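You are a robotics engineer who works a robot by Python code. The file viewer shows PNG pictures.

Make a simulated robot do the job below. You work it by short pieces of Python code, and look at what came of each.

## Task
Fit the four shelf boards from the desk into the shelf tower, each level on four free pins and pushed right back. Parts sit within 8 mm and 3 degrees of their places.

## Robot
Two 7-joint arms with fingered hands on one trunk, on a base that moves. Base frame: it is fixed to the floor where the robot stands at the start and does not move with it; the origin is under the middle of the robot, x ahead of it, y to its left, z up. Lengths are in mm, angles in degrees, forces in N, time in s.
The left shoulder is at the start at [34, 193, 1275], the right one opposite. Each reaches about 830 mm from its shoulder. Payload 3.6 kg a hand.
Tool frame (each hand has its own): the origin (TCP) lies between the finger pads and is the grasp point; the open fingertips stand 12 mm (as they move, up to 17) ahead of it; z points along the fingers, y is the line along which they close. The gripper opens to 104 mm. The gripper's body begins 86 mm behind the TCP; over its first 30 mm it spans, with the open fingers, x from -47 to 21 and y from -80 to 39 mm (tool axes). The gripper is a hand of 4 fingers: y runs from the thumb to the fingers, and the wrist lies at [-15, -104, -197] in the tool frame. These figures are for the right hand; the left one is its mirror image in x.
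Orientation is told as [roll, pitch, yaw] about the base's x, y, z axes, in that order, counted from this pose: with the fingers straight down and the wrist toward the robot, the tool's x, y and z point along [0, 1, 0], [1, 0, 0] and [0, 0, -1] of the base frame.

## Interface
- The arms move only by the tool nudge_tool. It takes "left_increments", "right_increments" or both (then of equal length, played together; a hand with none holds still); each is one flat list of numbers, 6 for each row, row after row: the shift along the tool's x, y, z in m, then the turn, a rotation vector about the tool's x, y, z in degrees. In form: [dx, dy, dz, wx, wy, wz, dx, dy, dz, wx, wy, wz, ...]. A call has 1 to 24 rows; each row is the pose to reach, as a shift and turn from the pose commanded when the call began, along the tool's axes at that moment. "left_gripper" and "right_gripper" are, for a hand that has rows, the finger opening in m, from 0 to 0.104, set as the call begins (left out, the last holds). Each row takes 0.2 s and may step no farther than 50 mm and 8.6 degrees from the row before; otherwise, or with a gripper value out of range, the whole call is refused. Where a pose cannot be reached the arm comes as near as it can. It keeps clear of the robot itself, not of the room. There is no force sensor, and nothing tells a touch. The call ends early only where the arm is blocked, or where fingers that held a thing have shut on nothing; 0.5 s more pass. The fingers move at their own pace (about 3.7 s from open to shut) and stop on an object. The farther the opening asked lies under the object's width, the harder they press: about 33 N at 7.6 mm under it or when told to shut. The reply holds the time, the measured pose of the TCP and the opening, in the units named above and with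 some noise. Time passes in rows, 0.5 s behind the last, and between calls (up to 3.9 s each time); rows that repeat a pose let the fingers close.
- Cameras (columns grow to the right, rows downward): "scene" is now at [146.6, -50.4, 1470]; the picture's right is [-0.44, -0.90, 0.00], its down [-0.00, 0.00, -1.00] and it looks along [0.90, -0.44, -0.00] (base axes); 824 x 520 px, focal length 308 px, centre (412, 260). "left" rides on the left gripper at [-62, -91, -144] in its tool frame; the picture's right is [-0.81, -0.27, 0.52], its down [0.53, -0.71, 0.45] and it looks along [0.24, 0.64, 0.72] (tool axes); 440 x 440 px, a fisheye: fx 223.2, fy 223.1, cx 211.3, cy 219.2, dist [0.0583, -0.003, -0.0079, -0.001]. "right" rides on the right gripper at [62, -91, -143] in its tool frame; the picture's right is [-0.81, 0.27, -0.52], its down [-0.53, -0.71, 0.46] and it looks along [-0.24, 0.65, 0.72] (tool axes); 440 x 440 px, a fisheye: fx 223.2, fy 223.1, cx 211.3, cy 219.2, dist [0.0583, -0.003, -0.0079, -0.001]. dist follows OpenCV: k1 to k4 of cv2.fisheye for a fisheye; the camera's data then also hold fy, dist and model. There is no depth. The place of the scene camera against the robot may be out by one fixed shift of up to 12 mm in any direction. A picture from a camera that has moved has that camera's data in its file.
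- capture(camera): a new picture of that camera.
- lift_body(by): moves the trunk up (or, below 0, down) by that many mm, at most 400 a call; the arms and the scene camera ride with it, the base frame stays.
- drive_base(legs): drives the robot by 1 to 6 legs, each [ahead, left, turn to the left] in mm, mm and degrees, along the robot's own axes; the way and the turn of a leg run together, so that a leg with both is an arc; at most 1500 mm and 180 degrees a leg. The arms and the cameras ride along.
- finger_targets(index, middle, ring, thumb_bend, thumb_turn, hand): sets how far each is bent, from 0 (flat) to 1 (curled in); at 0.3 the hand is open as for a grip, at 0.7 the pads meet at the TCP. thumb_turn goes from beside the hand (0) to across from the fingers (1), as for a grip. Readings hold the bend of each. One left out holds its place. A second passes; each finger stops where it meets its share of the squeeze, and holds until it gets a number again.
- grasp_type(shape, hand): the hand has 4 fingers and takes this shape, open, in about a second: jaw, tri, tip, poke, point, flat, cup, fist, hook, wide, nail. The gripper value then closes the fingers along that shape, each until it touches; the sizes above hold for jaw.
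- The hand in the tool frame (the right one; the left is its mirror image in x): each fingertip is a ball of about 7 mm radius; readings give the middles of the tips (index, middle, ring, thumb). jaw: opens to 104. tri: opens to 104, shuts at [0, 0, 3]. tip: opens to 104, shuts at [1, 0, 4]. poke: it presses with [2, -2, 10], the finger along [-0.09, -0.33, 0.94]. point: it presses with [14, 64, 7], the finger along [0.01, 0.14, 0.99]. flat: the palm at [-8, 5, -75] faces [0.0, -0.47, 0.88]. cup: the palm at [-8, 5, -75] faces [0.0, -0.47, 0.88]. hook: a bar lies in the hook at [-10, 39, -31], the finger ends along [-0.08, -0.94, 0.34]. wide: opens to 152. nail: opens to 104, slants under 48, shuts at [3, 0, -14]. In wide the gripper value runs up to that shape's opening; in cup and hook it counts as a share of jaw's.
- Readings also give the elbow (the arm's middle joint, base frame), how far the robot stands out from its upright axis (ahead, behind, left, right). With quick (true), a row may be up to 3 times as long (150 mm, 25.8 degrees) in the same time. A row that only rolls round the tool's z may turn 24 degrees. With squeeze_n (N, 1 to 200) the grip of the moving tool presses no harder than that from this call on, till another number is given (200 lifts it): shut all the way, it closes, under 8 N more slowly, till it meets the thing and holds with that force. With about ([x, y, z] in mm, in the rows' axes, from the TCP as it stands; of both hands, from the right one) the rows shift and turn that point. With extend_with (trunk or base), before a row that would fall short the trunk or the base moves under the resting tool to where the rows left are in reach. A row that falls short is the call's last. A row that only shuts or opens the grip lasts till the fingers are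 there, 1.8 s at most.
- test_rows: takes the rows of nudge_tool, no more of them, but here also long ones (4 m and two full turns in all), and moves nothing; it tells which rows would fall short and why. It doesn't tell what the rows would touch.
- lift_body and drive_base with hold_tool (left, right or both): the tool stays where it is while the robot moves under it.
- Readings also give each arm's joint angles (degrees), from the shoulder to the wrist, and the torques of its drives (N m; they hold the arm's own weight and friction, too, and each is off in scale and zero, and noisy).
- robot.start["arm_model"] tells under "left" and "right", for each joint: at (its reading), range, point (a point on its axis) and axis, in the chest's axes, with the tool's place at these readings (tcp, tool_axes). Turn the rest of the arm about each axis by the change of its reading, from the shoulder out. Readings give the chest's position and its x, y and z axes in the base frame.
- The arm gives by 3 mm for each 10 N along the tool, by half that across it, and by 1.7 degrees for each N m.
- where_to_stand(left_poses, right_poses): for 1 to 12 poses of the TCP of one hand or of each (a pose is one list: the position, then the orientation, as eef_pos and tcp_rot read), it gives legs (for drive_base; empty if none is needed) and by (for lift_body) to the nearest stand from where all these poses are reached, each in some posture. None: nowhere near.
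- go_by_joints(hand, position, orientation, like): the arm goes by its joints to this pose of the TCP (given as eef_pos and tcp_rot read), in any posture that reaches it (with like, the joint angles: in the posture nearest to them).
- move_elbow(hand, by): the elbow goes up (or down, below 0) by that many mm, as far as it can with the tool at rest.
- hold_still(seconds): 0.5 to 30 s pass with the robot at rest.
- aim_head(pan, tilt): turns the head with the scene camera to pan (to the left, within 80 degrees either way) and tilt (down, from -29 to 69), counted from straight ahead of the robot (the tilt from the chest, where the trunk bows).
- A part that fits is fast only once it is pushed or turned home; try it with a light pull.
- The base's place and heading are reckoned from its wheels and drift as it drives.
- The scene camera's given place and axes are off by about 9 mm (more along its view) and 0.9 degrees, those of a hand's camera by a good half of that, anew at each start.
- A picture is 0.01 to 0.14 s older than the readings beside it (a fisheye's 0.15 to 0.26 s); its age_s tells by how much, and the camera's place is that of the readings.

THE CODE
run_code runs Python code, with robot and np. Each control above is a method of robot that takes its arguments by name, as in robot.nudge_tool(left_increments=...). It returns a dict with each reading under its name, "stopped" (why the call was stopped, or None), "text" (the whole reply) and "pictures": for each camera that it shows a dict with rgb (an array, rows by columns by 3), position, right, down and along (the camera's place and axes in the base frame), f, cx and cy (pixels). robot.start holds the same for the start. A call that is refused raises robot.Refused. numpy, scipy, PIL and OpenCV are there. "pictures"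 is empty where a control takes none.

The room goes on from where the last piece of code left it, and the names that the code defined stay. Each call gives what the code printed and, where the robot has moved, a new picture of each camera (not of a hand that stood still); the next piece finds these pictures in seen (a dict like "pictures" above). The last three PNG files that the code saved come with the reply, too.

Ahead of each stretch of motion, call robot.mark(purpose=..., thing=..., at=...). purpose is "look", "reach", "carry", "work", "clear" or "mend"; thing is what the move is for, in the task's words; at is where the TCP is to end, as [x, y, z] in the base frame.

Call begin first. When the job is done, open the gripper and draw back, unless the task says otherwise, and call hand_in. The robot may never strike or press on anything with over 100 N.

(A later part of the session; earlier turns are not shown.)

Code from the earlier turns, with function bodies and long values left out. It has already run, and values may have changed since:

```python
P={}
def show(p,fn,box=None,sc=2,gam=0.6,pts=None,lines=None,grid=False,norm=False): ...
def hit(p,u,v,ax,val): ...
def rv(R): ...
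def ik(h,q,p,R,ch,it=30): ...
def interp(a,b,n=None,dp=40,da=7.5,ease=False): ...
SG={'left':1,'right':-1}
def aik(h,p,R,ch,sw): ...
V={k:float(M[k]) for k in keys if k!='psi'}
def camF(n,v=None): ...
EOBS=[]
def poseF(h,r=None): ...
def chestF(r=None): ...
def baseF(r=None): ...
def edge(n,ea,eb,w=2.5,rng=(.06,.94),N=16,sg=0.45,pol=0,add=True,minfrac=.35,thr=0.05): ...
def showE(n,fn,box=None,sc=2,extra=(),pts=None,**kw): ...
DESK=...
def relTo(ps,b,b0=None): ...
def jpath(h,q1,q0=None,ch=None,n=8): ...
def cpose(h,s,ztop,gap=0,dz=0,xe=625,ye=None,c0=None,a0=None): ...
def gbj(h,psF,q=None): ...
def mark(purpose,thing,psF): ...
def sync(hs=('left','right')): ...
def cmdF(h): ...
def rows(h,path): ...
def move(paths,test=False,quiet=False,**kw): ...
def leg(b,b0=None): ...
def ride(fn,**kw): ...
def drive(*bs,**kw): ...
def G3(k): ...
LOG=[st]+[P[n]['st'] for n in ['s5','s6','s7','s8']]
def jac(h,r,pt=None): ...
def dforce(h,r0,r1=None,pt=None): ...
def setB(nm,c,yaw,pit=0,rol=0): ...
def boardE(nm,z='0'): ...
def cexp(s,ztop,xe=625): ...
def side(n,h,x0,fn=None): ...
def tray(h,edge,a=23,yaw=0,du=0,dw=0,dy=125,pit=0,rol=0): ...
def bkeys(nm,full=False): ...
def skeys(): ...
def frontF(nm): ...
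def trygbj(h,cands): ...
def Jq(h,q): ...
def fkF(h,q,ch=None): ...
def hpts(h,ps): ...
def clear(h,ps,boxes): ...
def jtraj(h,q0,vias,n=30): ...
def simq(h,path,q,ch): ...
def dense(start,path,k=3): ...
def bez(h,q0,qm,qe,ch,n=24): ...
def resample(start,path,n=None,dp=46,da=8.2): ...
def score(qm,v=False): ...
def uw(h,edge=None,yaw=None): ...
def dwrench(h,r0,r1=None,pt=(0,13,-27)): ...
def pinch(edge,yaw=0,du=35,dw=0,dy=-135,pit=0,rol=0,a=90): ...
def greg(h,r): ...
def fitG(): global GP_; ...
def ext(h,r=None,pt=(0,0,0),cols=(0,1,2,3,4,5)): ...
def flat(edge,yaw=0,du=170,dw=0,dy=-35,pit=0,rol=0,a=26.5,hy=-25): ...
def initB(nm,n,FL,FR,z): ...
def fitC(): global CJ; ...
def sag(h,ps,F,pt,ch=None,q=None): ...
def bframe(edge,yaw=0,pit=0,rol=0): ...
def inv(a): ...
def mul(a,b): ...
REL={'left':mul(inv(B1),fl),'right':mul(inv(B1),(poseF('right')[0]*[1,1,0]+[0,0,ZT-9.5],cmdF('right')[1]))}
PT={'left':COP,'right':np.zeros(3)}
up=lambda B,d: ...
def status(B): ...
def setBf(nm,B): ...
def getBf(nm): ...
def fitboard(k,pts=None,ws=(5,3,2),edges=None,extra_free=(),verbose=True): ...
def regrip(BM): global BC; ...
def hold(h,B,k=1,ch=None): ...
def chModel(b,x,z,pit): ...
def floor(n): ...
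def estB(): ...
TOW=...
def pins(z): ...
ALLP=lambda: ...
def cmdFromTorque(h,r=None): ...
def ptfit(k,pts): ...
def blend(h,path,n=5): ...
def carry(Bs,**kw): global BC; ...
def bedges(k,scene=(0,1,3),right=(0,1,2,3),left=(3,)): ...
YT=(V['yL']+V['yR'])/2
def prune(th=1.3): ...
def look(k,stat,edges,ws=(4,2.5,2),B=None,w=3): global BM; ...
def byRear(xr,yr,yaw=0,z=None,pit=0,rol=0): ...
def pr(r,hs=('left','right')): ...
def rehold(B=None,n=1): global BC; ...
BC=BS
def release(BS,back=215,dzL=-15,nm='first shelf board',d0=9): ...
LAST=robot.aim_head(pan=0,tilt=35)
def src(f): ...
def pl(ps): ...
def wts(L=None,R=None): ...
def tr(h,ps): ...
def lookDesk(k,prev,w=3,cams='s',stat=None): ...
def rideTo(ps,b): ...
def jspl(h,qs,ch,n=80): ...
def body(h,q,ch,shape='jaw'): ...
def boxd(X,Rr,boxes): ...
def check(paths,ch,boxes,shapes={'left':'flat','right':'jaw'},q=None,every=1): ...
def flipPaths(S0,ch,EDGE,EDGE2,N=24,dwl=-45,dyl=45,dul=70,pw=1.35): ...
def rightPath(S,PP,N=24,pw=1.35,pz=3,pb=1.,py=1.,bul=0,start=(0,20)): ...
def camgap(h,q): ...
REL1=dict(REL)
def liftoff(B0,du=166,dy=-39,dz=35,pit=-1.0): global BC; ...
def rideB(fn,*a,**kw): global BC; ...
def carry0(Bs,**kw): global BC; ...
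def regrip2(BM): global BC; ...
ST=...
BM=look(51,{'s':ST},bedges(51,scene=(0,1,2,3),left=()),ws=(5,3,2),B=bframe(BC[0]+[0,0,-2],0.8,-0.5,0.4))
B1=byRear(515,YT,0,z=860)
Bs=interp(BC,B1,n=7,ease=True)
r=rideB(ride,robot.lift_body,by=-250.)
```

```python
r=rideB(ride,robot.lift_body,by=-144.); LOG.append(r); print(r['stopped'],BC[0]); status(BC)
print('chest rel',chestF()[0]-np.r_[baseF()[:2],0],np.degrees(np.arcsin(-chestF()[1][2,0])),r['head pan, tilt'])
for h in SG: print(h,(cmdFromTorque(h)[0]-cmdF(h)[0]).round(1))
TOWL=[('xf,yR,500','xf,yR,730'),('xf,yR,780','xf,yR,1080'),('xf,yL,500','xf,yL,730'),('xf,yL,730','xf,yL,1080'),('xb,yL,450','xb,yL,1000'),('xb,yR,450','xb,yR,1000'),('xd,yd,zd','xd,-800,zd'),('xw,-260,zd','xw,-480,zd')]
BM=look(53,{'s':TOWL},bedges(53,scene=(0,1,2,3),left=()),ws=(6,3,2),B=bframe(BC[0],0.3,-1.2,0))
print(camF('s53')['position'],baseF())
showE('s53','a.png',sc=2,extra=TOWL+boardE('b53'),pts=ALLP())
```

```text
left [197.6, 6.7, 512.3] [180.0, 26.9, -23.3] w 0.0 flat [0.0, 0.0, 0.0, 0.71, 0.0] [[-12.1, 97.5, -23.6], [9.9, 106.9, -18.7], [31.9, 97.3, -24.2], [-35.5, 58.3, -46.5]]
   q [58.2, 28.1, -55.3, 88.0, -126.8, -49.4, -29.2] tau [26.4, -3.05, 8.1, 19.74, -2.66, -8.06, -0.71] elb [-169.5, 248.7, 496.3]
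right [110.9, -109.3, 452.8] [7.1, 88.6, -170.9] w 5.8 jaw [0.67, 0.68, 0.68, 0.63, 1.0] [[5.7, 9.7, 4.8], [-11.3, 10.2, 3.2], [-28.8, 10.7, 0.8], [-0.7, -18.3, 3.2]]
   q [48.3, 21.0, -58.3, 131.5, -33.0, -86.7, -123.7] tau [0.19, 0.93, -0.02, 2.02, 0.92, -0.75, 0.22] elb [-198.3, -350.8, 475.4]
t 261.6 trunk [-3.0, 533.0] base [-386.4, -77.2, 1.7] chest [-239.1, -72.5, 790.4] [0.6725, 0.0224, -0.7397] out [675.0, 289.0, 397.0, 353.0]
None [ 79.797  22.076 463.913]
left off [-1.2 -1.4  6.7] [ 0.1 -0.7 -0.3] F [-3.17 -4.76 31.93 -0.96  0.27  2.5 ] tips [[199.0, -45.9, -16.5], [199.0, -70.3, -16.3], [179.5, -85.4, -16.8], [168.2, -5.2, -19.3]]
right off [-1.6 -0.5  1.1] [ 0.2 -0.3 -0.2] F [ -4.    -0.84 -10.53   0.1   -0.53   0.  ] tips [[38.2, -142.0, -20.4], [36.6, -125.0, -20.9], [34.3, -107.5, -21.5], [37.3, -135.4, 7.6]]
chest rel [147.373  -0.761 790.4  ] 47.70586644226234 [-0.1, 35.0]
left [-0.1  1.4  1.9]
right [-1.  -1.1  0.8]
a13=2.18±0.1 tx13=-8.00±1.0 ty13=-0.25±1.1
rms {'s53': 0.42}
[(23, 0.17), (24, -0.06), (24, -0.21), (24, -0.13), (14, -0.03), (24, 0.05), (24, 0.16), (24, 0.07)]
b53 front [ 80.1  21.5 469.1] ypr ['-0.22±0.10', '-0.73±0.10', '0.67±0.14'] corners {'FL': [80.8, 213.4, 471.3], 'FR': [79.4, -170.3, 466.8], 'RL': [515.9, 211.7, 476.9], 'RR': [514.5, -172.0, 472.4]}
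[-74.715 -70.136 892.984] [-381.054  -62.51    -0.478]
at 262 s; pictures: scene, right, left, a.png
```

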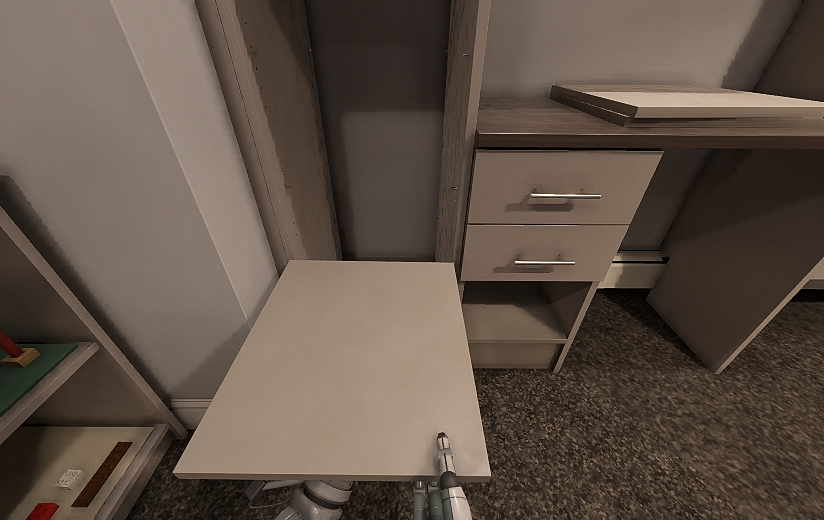

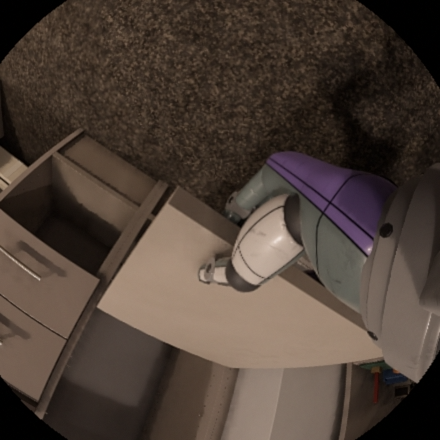

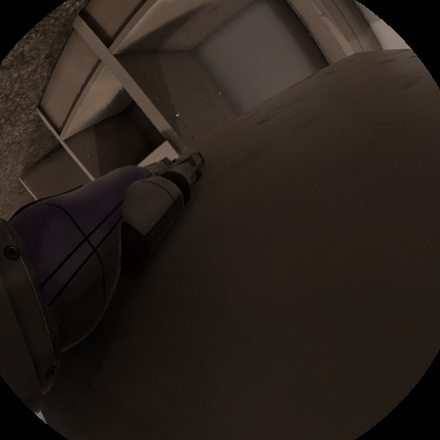

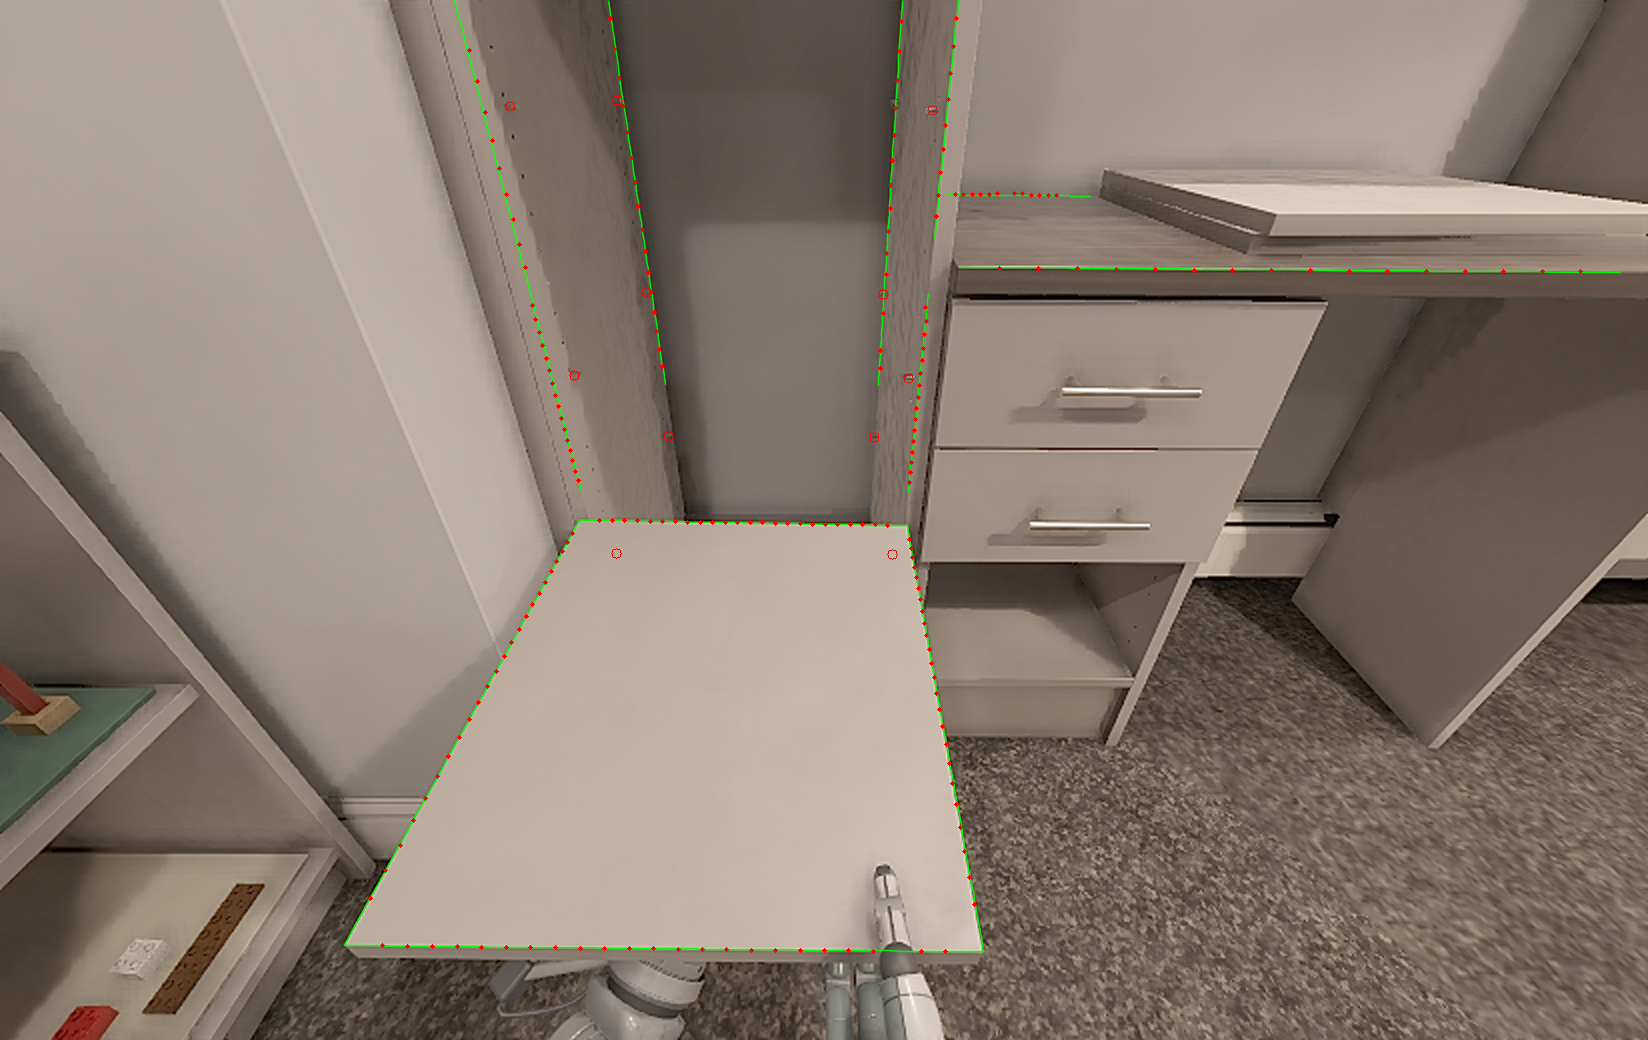

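```python
regrip(BM); ch=chestF(); bx=baseF()[0]
for z in (440,411,392,370):
    print(z,[(e,(lambda qs: int(qs[0][3]) if qs else None)(aik('left',*mul(bframe([bx+e,YT,z]),REL['left']),ch,55))) for e in (480,520,560,600,640)])
B1=byRear(533,YT-1.0,0.8,z=432); Bs=interp(BC,B1,n=6,ease=True)
r=carry(Bs)
BM=look(54,{'s':TOWL},bedges(54,scene=(0,1,2,3),left=()),ws=(4,2.5,2))
showE('s54','a.png',box=(270,200,490,320),sc=7,extra=[('xf,yR,400','xf,yR,730'),('xf,yL,400','xf,yL,730')]+boardE('b54'))
showE('r54','b.png',box=(0,150,290,440),sc=4,extra=[('xf,yR,150','xf,yR,730'),('xf,yL,400','xf,yL,1000'),('xf,yR-t,150','xf,yR-t,730')]+boardE('b54'))
showE('l54','c.png',box=(40,0,440,200),sc=4,extra=[('xf,yR,150','xf,yR,400'),('xf,yL,150','xf,yL,400'),('xb,yR,150','xb,yR,400'),('xb,yL,150','xb,yL,400')]+boardE('b54','-19'),pts=ALLP(),gam=.5)
```

```text
resid {'left': ([0.3, -1.2, -1.8], [-0.5, -0.4, -0.1]), 'right': ([0.3, 1.2, -1.5], [0.1, -0.0, 0.1])}
440 [(480, 77), (520, 68), (560, 58), (600, 43), (640, None)]
411 [(480, 68), (520, 58), (560, 46), (600, 21), (640, None)]
392 [(480, 61), (520, 50), (560, 34), (600, None), (640, None)]
370 [(480, 51), (520, 38), (560, None), (600, None), (640, None)]
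left [217.2, 2.6, 473.7] [179.0, 27.2, -22.6] w 0.0 flat [0.0, 0.0, 0.0, 0.7, 0.0] [[-12.1, 97.5, -23.6], [11.1, 106.0, -18.6], [33.3, 97.3, -23.5], [-35.5, 58.3, -46.5]]
   q [61.8, 22.3, -57.8, 74.1, -129.5, -55.1, -23.5] tau [27.29, -4.35, 7.45, 18.71, -2.41, -8.48, -0.58] elb [-146.0, 219.7, 493.2]
right [131.9, -117.0, 417.6] [29.2, 87.7, -147.7] w 5.8 jaw [0.67, 0.68, 0.68, 0.63, 1.0] [[5.7, 9.7, 4.8], [-11.3, 10.2, 3.2], [-28.8, 10.7, 0.8], [-0.7, -18.3, 3.2]]
   q [49.3, 23.4, -56.6, 124.9, -29.9, -79.6, -121.2] tau [2.04, 0.67, 0.72, 1.94, 0.97, -0.7, 0.13] elb [-192.2, -368.0, 478.5]
t 263.3 trunk [-3.0, 533.0] base [-386.4, -77.2, 1.7] chest [-239.1, -72.5, 790.4] [0.6725, 0.0224, -0.7397] out [693.0, 289.0, 367.0, 364.0]
EXTRA {"left joints allow a turn about the tool's z of": [70.0, -80.0], "right joints allow a turn about the tool's z of": [130.0, -30.0]}
   lag left [ -0.9   2.  -13.8] [1.2 2.9 0. ]
   lag right [ 2.3 -1.5  5.8] [-0.3 -0.8 -0. ]
left off [ 0.7  1.1 -0.2] [-0.  -0.1  0.1] F [-2.65 -3.55 31.03 -1.07 -0.22  2.01] tips [[200.4, -42.6, -24.0], [199.5, -67.7, -23.1], [181.0, -83.6, -23.2], [169.3, -2.2, -26.9]]
right off [ 0.7 -0.3  0.7] [-0.3 -0.1  0.1] F [ 0.59  2.   -9.14 -0.27  0.24 -0.57] tips [[40.0, -141.2, -24.1], [38.4, -124.3, -24.9], [35.9, -106.8, -25.7], [39.4, -134.3, 3.8]]
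a13=2.17±0.1 tx13=-8.16±1.0 ty13=-0.24±1.1
rms {'s54': 0.42}
[(24, 0.15), (24, -0.09), (24, -0.23), (24, -0.08), (13, -0.03), (24, 0.05), (24, 0.18), (24, 0.02)]
b54 front [ 98.   12.6 431.1] ypr ['0.72±0.10', '0.03±0.10', '-0.28±0.14'] corners {'FL': [95.6, 204.4, 430.1], 'FR': [100.4, -179.3, 432.0], 'RL': [530.7, 209.8, 429.9], 'RR': [535.5, -173.8, 431.8]}
at 263 s; pictures: scene, right, left, a.png, b.png, c.png
```

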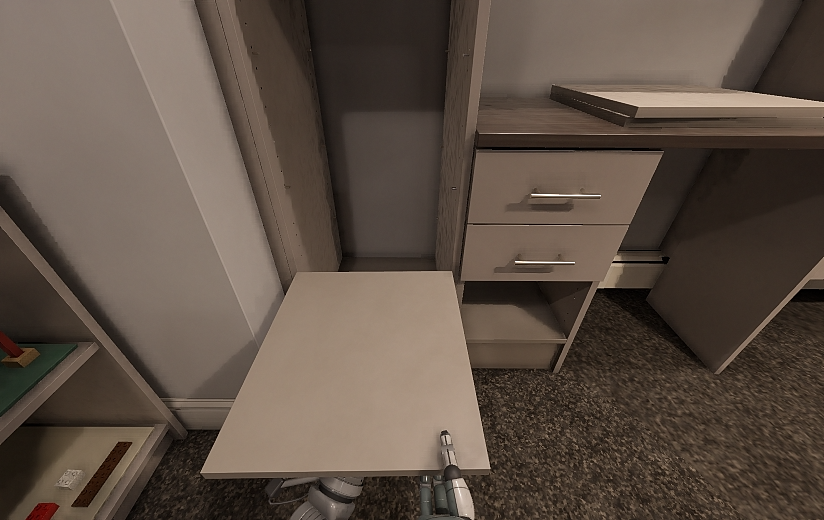

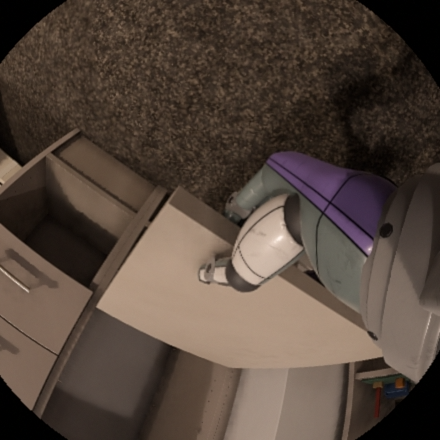

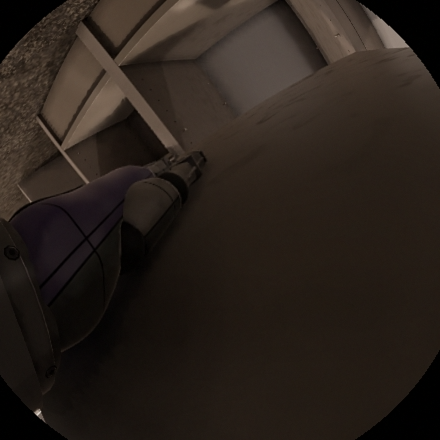

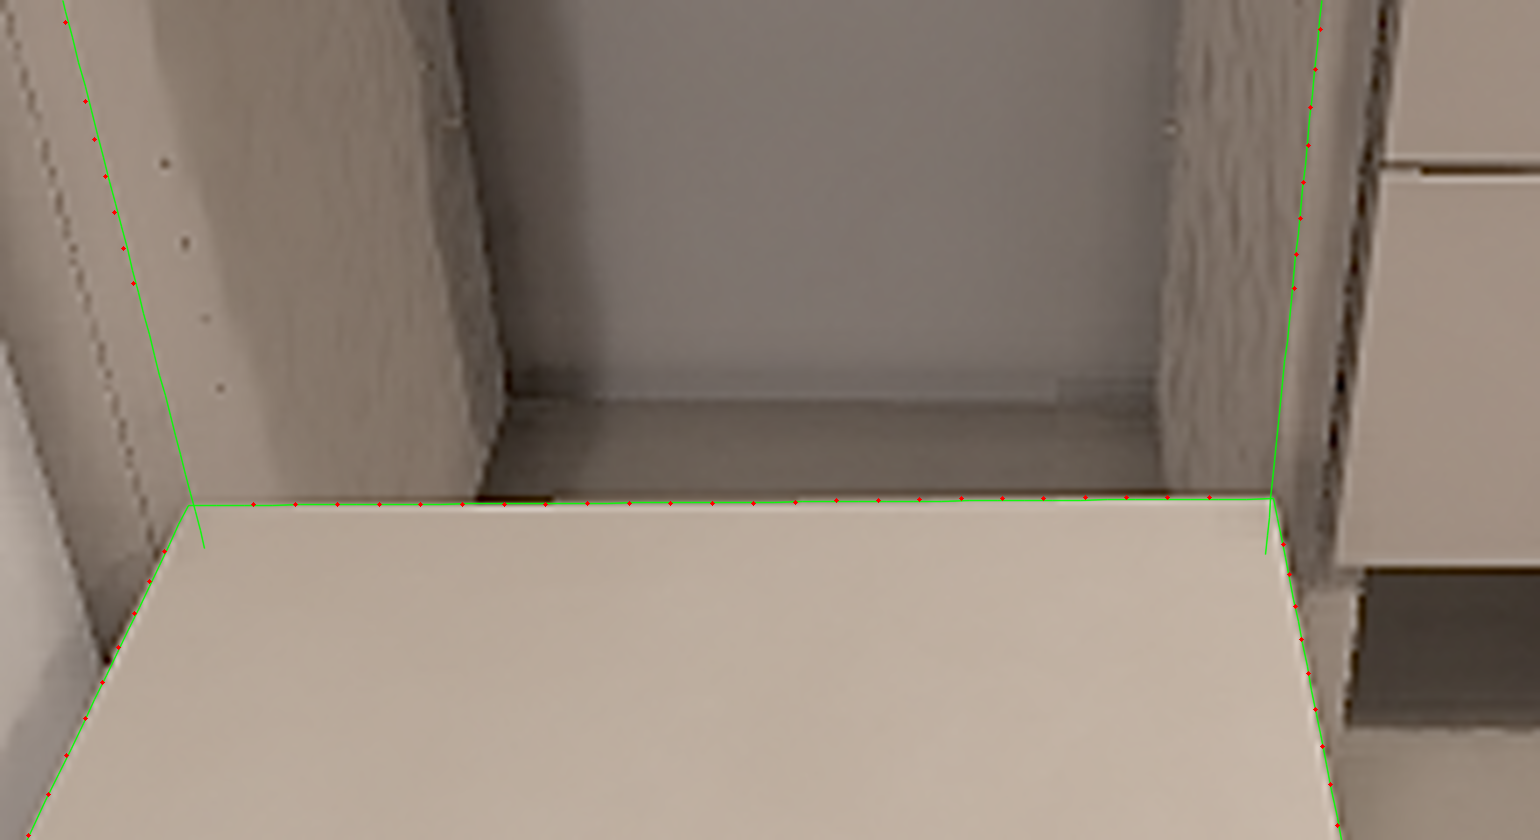

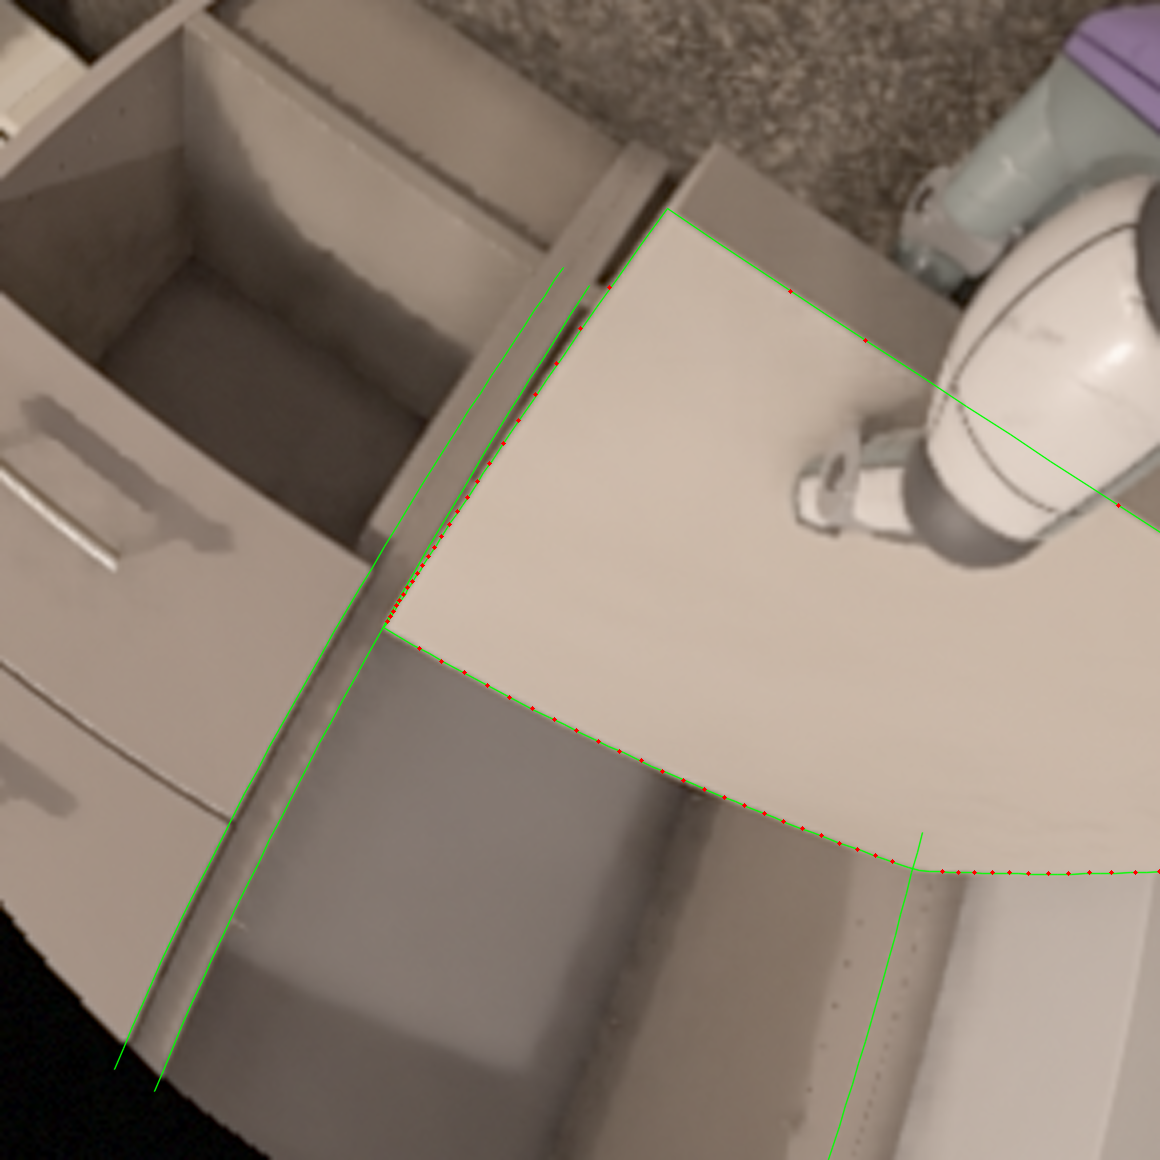

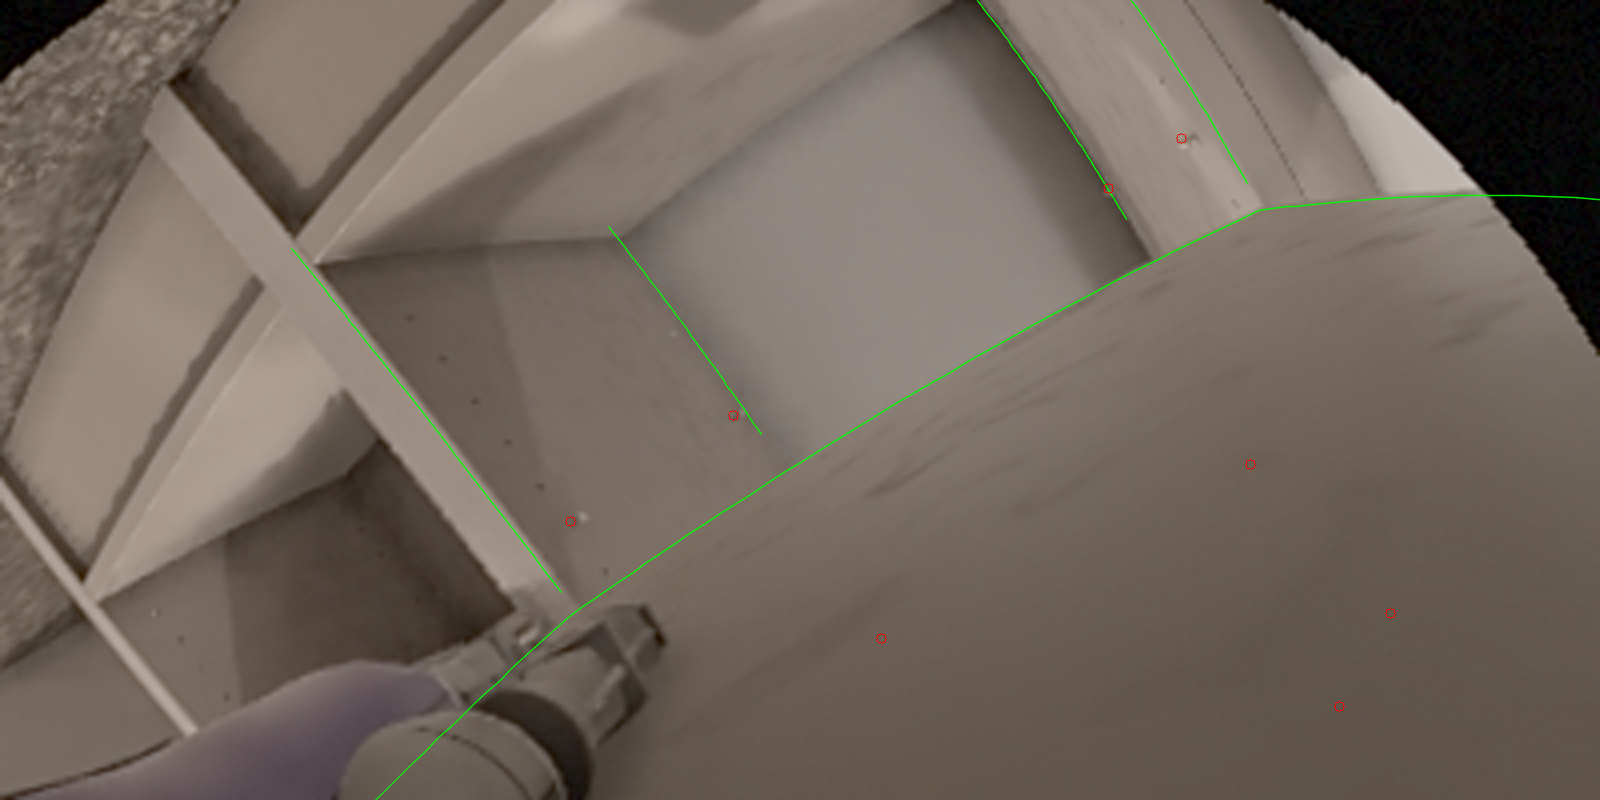

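```python
def gaps(k,cams='sr',zr=None):
    B=getBf(f'b{k}'); z=B[0][2]; out={}
    for c in cams:
        n=f'{c}{k}'; cf=camF(n); res={}
        for nm_,e in (('R','yR'),('L','yL')):
            z0,z1=zr or ((z+25,z+260) if c!='l' else (z-220,z-30))
            a,b=f'xf,{e},{z0:.0f}',f'xf,{e},{z1:.0f}'
            if edge(n,a,b,w=1.5 if c!='l' else 3.5,N=24,minfrac=.3,thr=.02):
                o=EOBS.pop(); X=np.array([hit(cf,u,v,0,V['xf']) for u,v in o[3]]); res['w'+nm_]=X[:,1].mean()
        T_=boardE(f'b{k}','0' if c!='l' else '-19')
        for nm_,e in (('L',T_[1]),('R',T_[2])):
            keep=list(EOBS)
            if edge(n,*e,w=2,N=24,rng=(.55,.97),minfrac=.3):
                o=EOBS[-1]; X=[]
                for u,v in o[3]:
                    d=hit(cf,u,v,0,1e4)-cf['position']; t=((B[0]+B[1]@[0,0,0 if c!='l' else -19]-cf['position'])@B[1][:,2])/(d@B[1][:,2]); X.append(cf['position']+t*d)
                X=np.array(X); res['b'+nm_]=(X[:,1]+(V['xf']-X[:,0])*B[1][1,0]).mean()
            EOBS[:]=keep
        g=lambda a,b:round(res[a]-res[b],1) if a in res and b in res else None
        print(n,{k_:round(v,1) for k_,v in res.items()},'gapL',g('wL','bL'),'gapR',g('bR','wR'))
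gaps(54,'srl')
```

```text
s54 {'wR': np.float64(-174.5), 'wL': np.float64(215.1), 'bL': np.float64(210.3), 'bR': np.float64(-173.6)} gapL 4.8 gapR 0.9
r54 {'wR': np.float64(-174.0), 'wL': np.float64(210.6), 'bL': np.float64(208.3), 'bR': np.float64(-174.1)} gapL 2.3 gapR -0.1
l54 {'wR': np.float64(-170.8), 'bL': np.float64(213.4), 'bR': np.float64(-203.6)} gapL None gapR -32.8
at 263 s; pictures: none, as the robot has not moved
```

```python
regrip(BM); R_a=LAST
r=carry([up(BC,[dx,dy,0]) for dx,dy in ((3,0.8),(7,1.1),(11,1.1),(15,.8),(19,.6))])
for h in SG: print(h,dforce(h,R_a,pt=PT[h]))
BM=look(55,{'s':TOWL},bedges(55,scene=(0,1,2,3),left=()),ws=(3,2))
```

```text
resid {'left': ([-0.4, -2.3, -1.6], [-0.5, -0.3, -0.3]), 'right': ([-0.4, 1.4, -2.2], [0.4, 0.1, -0.0])}
left [234.8, 4.7, 473.2] [178.9, 27.3, -22.7] w 95.7 flat [0.0, 0.0, 0.0, 0.7, 0.0] [[-11.6, 95.7, -25.4], [11.2, 105.8, -19.6], [32.8, 98.4, -23.9], [-35.5, 58.3, -46.5]]
   q [64.5, 21.1, -58.0, 70.4, -129.6, -54.9, -21.3] tau [29.18, -4.22, 7.59, 19.09, -2.29, -8.45, -0.63] elb [-136.2, 212.1, 492.7]
right [149.8, -114.9, 417.8] [29.4, 87.6, -147.6] w 5.7 jaw [0.67, 0.67, 0.68, 0.63, 1.0] [[5.3, 9.7, 4.9], [-11.3, 10.2, 3.2], [-28.4, 10.2, 0.6], [-0.7, -18.3, 3.2]]
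   q [51.6, 22.4, -55.4, 122.4, -27.5, -78.8, -122.0] tau [2.52, 0.24, 0.88, 2.21, 1.03, -0.42, 0.13] elb [-180.4, -358.0, 479.7]
t 264.8 trunk [-3.0, 533.0] base [-386.4, -77.2, 1.7] chest [-239.0, -72.5, 790.4] [0.6725, 0.0224, -0.7398] out [712.0, 289.0, 361.0, 359.0]
EXTRA {"left joints allow a turn about the tool's z of": [70.0, -70.0], "right joints allow a turn about the tool's z of": [140.0, -90.0]}
   lag left [ -2.3   2.9 -14.6] [ 1.2  3.1 -0. ]
   lag right [ 1.3 -0.7  6.1] [-0.4 -0.7 -0.1]
left off [-1.3  0.8 -0.5] [-0.   0.1 -0.1] F [-4.48 -2.89 35.14 -0.57  0.79  1.84] tips [[196.6, -40.5, -24.6], [197.5, -66.1, -23.8], [180.6, -82.1, -24.0], [167.9, -0.7, -26.4]]
right off [-1.   0.8  0.2] [-0.1  0.1 -0.1] F [ 0.77  1.5  -8.84 -0.02  0.24 -0.26] tips [[39.4, -139.6, -23.7], [37.6, -123.0, -24.4], [35.0, -105.9, -24.6], [38.7, -133.1, 4.2]]
left [ 2.6 -0.7  0.6]
right [ 1.1  1.  -0. ]
a13=2.17±0.1 tx13=-8.13±1.0 ty13=-0.24±1.1
rms {'s55': 0.44}
[(24, -0.1), (24, -0.03), (24, -0.07), (24, 0.11), (13, 0.04), (24, -0.03), (24, 0.08), (24, -0.09)]
b55 front [117.1  14.7 430.1] ypr ['0.48±0.11', '-0.01±0.10', '0.13±0.15'] corners {'FL': [115.5, 206.6, 430.5], 'FR': [118.8, -177.1, 429.6], 'RL': [550.6, 210.2, 430.6], 'RR': [553.9, -173.5, 429.7]}
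at 265 s; pictures: scene, right, left
```

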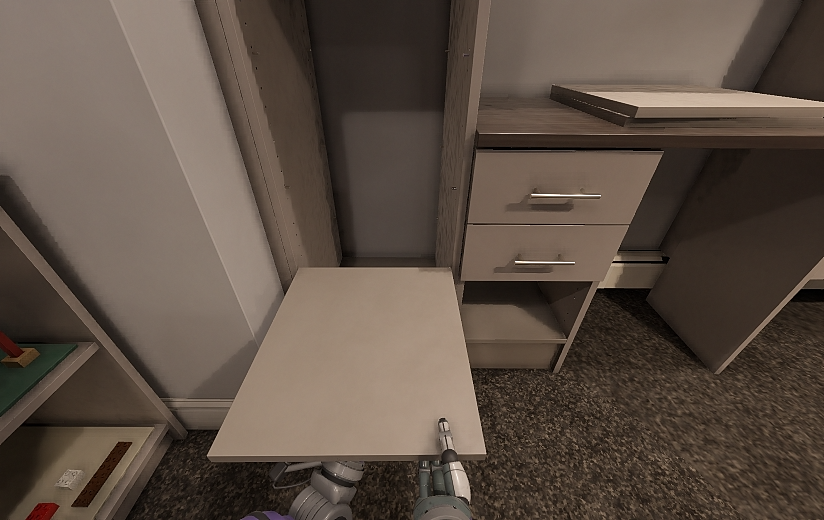

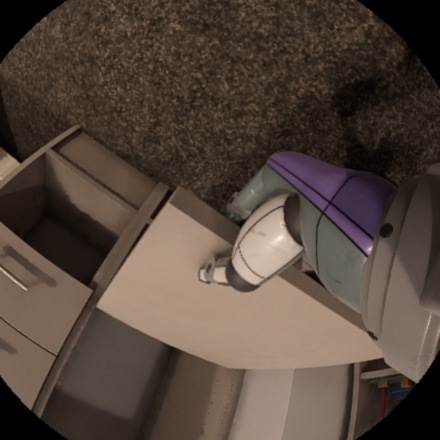

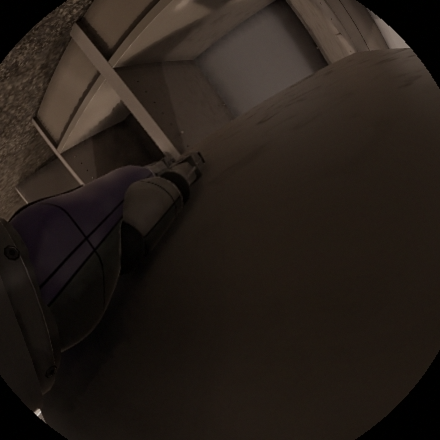

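```python
regrip(BM); R_a=LAST
r=carry(interp(BC,bframe([196,YT-0.3,432]),n=7,ease=True))
for h in SG: print(h,dforce(h,R_a,pt=PT[h]))
bx=baseF()[0]
for e in (430,400,375,350):
    Bs=interp(BC,bframe([bx+e,YT,432]),n=10)
    print(e,robot.test_rows(**{h+'_increments':rows(h,[hold(h,B) for B in Bs]) for h in SG})['text'].split('\n')[0])
    for h in SG:
        q=LAST[h+'_joint angles']
        for B in Bs: q,_,_,pts=ik(h,q,*mul(B,REL[h]),chestF())
        print('   ',h,q.round(0),camgap(h,q),(pts[3]-np.r_[baseF()[:2],0]).round(0),(pts[5]-np.r_[baseF()[:2],0]).round(0))
BM=look(56,{'s':TOWL},bedges(56,scene=(0,1,2,3),left=()),ws=(3,2))
```

```text
resid {'left': ([1.0, -3.2, -1.1], [-0.4, -0.4, -0.2]), 'right': ([0.7, 0.6, -2.4], [0.4, 0.0, 0.1])}
left [315.0, 9.4, 473.7] [178.5, 27.2, -23.6] w 95.7 flat [0.0, 0.0, 0.0, 0.71, 0.0] [[-12.4, 95.8, -24.9], [10.1, 105.1, -18.7], [32.8, 98.4, -23.9], [-35.5, 58.3, -46.5]]
   q [77.1, 13.7, -60.5, 49.3, -131.2, -56.9, -8.9] tau [35.99, -5.08, 6.96, 16.45, -1.27, -8.77, -0.59] elb [-73.2, 177.0, 517.0]
right [227.6, -108.5, 421.3] [37.2, 87.7, -140.3] w 5.7 jaw [0.67, 0.67, 0.68, 0.63, 1.0] [[5.3, 9.7, 4.9], [-11.3, 10.2, 3.2], [-28.4, 10.2, 0.6], [-0.8, -18.6, 3.1]]
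   q [61.6, 18.1, -51.5, 111.0, -19.6, -75.2, -124.8] tau [4.48, -0.36, 1.34, 2.02, 1.06, -0.63, 0.12] elb [-125.5, -336.9, 486.4]
t 266.7 trunk [-3.0, 533.0] base [-386.4, -77.2, 1.7] chest [-238.9, -72.5, 790.4] [0.6723, 0.0224, -0.7399] out [791.0, 289.0, 320.0, 337.0]
EXTRA {"left joints allow a turn about the tool's z of": [40.0, -40.0], "right joints allow a turn about the tool's z of": [200.0, -100.0]}
   lag left [ -1.    1.2 -17. ] [ 1.1  3.  -0.1]
   lag right [ 1.7 -1.8  7.8] [-0.5 -1.  -0.1]
left off [ 1.6 -2.3 -1.4] [-0.2  0.1 -0.2] F [ 1.69 -3.95 30.18 -0.85 -0.83  1.13] tips [[198.7, -43.7, -24.5], [199.3, -68.8, -22.7], [182.1, -85.8, -23.8], [169.3, -4.5, -27.1]]
right off [ 0.3 -1.2  1.3] [-0.1 -0.3 -0. ] F [-0.22  0.76 -8.63 -0.01  0.31 -0.18] tips [[40.1, -142.3, -20.4], [38.3, -125.7, -21.3], [35.6, -108.6, -21.6], [39.1, -135.5, 7.8]]
left [5.7 1.8 0.6]
right [ 0.9 -0.6 -0.4]
430 every row is in reach
    left [  55.   27.  -58.   84. -129.  -56.  -28.] (17, 94) [213. 311. 490.] [382. 124. 348.]
    right [  44.   24.  -62.  129.  -38.  -83. -119.] (49, 82) [ 152. -295.  479.] [272. -37. 531.]
400 every row is in reach
    left [  51.   29.  -58.   88. -130.  -57.  -30.] (21, 93) [193. 319. 491.] [352. 124. 348.]
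    right [  40.   25.  -65.  131.  -43.  -84. -117.] (52, 80) [ 132. -300.  482.] [242. -37. 531.]
375 every row is in reach
    left [  48.   30.  -59.   91. -130.  -58.  -32.] (24, 92) [178. 325. 492.] [327. 124. 348.]
    right [  37.   26.  -67.  133.  -48.  -84. -116.] (54, 78) [ 116. -304.  486.] [217. -37. 531.]
350 every row is in reach
    left [  45.   31.  -59.   93. -131.  -60.  -34.] (28, 91) [162. 330. 495.] [302. 124. 348.]
    right [  34.   27.  -70.  133.  -52.  -85. -114.] (57, 76) [  99. -308.  490.] [192. -37. 531.]
a13=2.14±0.1 tx13=-9.07±1.0 ty13=0.23±1.1
rms {'s56': 0.39}
[(23, -0.14), (24, -0.08), (22, -0.14), (24, 0.25), (14, -0.03), (24, 0.01), (22, 0.14), (24, -0.22)]
b56 front [197.4  18.2 431.8] ypr ['-0.04±0.11', '-0.03±0.11', '-0.28±0.15'] corners {'FL': [197.5, 210.0, 430.8], 'FR': [197.3, -173.7, 432.7], 'RL': [632.6, 209.7, 431.1], 'RR': [632.4, -173.9, 432.9]}
at 267 s; pictures: scene, right, left
```

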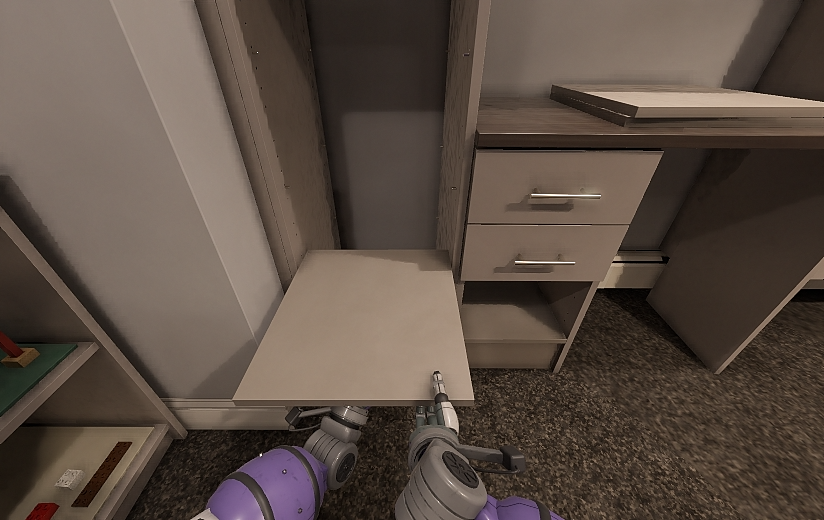

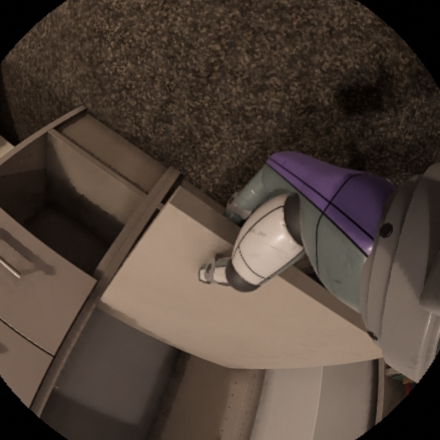

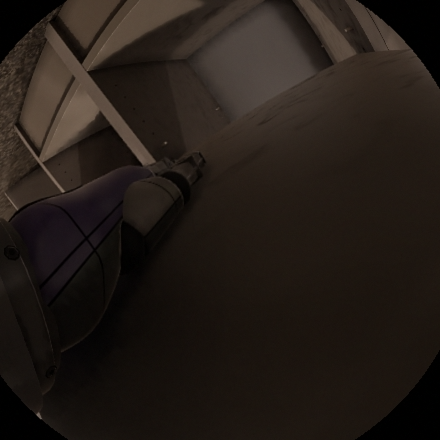

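```python
regrip(BM)
r=ride(robot.aim_head,pan=0.,tilt=58.)
for h in SG: print(h,(cmdFromTorque(h)[0]-cmdF(h)[0]).round(1))
G3(57); b=baseF()
show(camF('s57'),'a.png',sc=2,pts=[[b[0]+x,b[1]+y,z] for x,y,z in ((300,102,407),(300,-102,407),(240,102,467),(240,-102,467))])
```

```text
resid {'left': ([-0.7, -0.8, 0.4], [-0.2, -0.5, 0.0]), 'right': ([0.4, 1.7, -3.7], [0.5, 0.3, 0.1])}
left [315.2, 9.5, 473.6] [178.4, 27.4, -23.5] w 0.0 flat [0.0, 0.0, 0.0, 0.72, 0.0] [[-12.3, 95.8, -24.7], [10.7, 106.2, -19.9], [32.8, 98.4, -23.9], [-35.0, 58.9, -47.5]]
   q [77.1, 13.8, -60.5, 49.4, -131.1, -56.8, -9.0] tau [35.61, -5.05, 7.32, 16.74, -1.22, -9.03, -0.54] elb [-73.2, 177.0, 517.0]
right [227.8, -108.2, 421.3] [35.3, 87.6, -142.1] w 5.7 jaw [0.67, 0.67, 0.68, 0.63, 1.0] [[5.3, 9.7, 4.9], [-11.3, 10.2, 3.2], [-28.4, 10.2, 0.6], [-0.8, -18.6, 3.1]]
   q [61.6, 18.1, -51.5, 111.0, -19.4, -75.2, -124.9] tau [3.94, 0.08, 1.26, 2.12, 0.91, -0.8, 0.18] elb [-125.5, -336.9, 486.4]
t 268.0 trunk [-3.0, 533.0] base [-386.4, -77.2, 1.7] chest [-238.8, -72.5, 790.4] [0.6723, 0.0224, -0.7399] out [791.0, 289.0, 320.0, 337.0]
left [0.8 0.7 0.6]
right [-0.8 -1.7  3.1]
at 268 s; pictures: scene, left, a.png
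```

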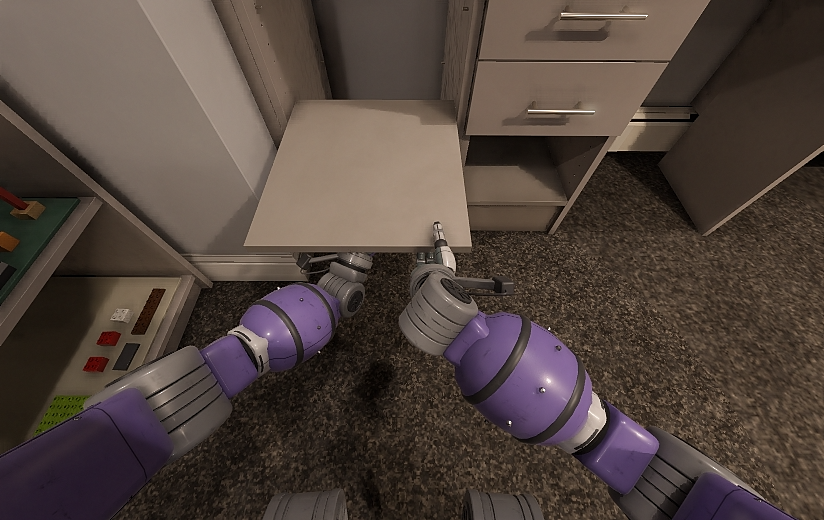

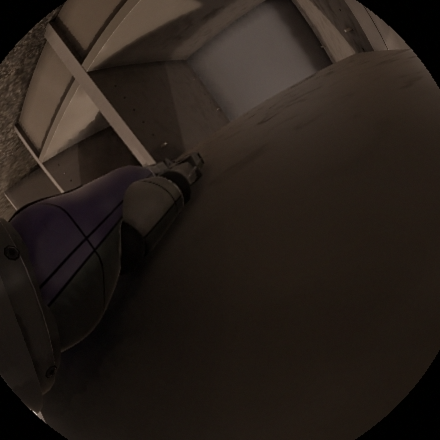

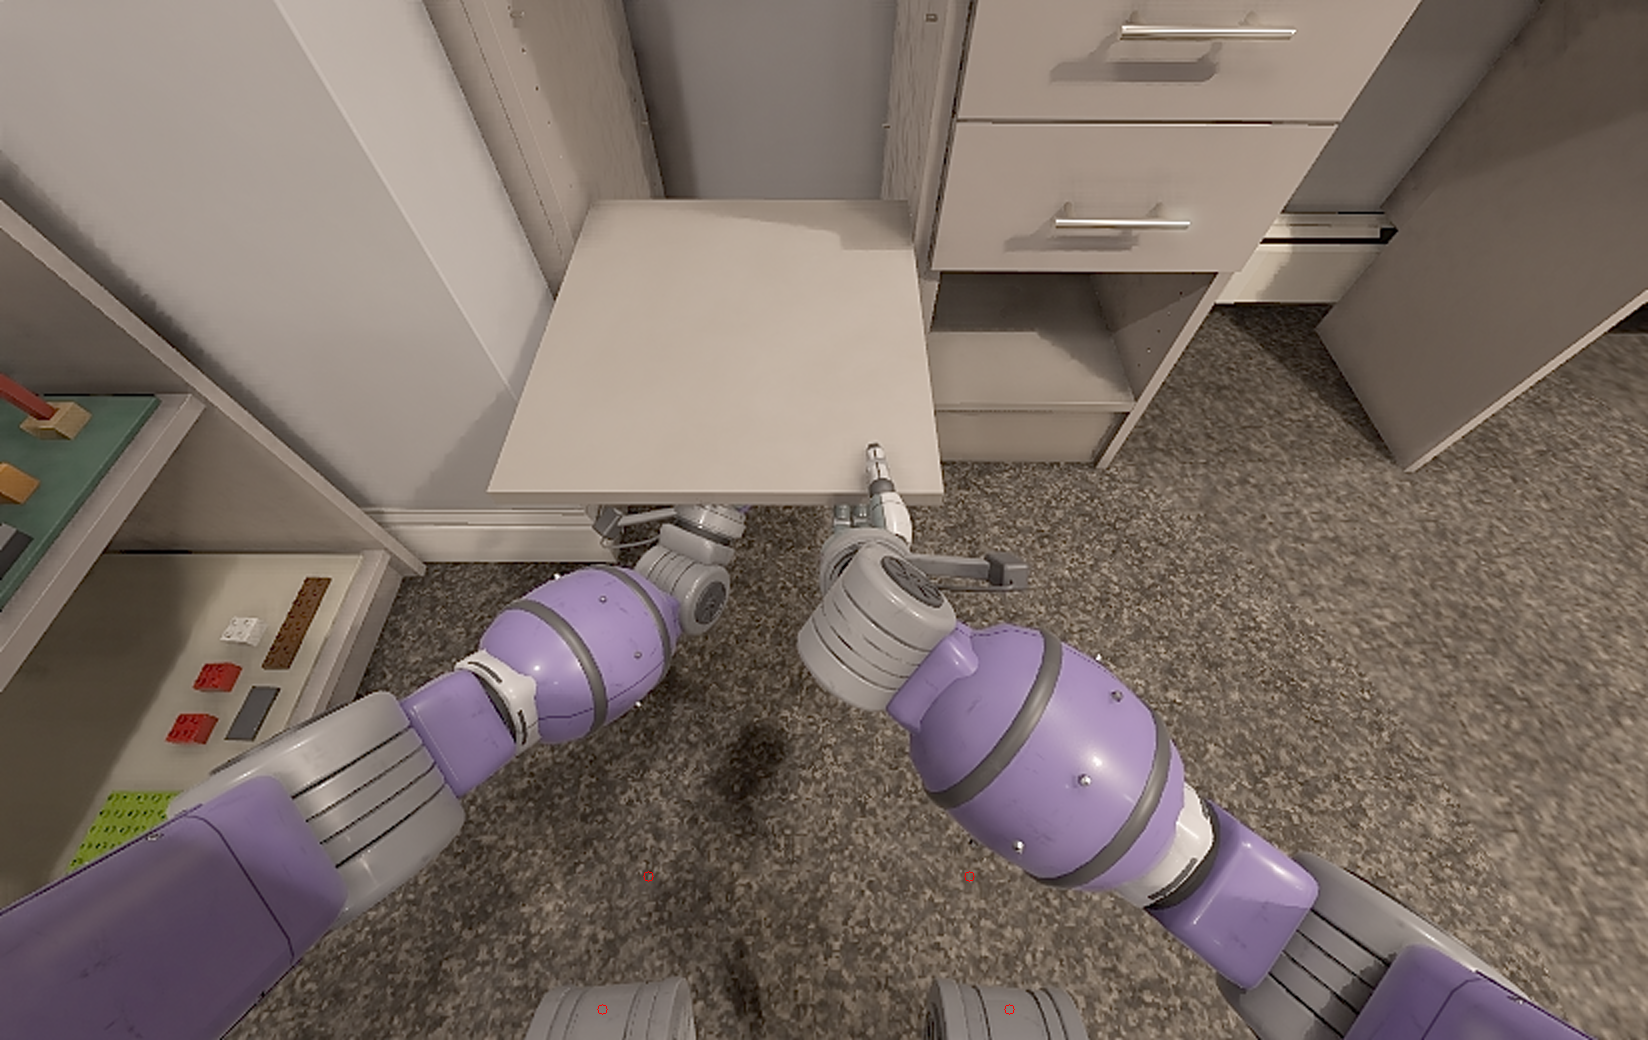

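```python
R_a=LAST; b=baseF()
r=rideB(drive,(b[0]+165,b[1]+1,b[2])); sync(); print(r['stopped'],BC[0],baseF()); status(BC)
for h in SG: print(h,dforce(h,R_a,pt=PT[h]))
TOWL2=[('xf,yR,450','xf,yR,730'),('xf,yL,450','xf,yL,730'),('xb,yL,300','xb,yL,700'),('xb,yR,300','xb,yR,700')]
G3(58); setBf('b58',BC)
showE('s58','a.png',sc=2,extra=TOWL2+boardE('b58'),pts=ALLP())
```

```text
legs [[165.0, 2.3, 0.0]]
left [478.8, 14.8, 475.2] [178.4, 27.5, -23.6] w 95.9 flat [0.01, 0.0, 0.01, 0.72, 0.0] [[-12.3, 95.8, -24.7], [10.9, 105.6, -18.9], [33.1, 97.5, -23.9], [-35.0, 58.9, -47.5]]
   q [77.1, 13.7, -60.4, 49.4, -131.1, -56.7, -9.2] tau [35.48, -4.31, 7.23, 17.04, -1.23, -9.03, -0.54] elb [93.8, 179.4, 512.5]
right [391.1, -102.2, 421.1] [35.5, 87.6, -141.9] w 5.7 jaw [0.67, 0.67, 0.68, 0.63, 1.0] [[5.3, 9.7, 4.9], [-11.3, 10.2, 3.2], [-28.4, 10.2, 0.6], [-0.8, -18.6, 3.1]]
   q [61.6, 18.1, -51.5, 111.0, -19.5, -75.2, -124.9] tau [3.98, 0.21, 1.41, 2.06, 0.9, -0.84, 0.19] elb [34.7, -330.8, 486.9]
t 269.9 trunk [-4.0, 532.0] base [-221.3, -68.7, 1.7] chest [-76.9, -65.0, 789.9] [0.6724, 0.0207, -0.7399] out [791.0, 289.0, 320.0, 337.0]
None [360.797  18.073 431.545] [-214.653  -60.953   -0.441]
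left off [ 0.5 -0.6  1.7] [0.1 0.3 0. ] F [-5.02 -1.08 36.35 -0.36  0.76  1.1 ] tips [[198.5, -42.9, -23.1], [199.0, -68.8, -22.1], [181.0, -84.9, -22.3], [168.8, -4.2, -26.7]]
right off [ 0.2  0.3 -0. ] [0.  0.1 0.1] F [-2.35 -0.88 -8.6   0.06  0.04 -0.08] tips [[40.0, -140.8, -20.9], [38.1, -124.2, -21.7], [35.3, -107.1, -21.9], [39.1, -134.1, 7.3]]
left [-0.3  0.1  0. ]
right [ 0.2 -0.2 -0.1]
at 270 s; pictures: scene, right, left, a.png
```

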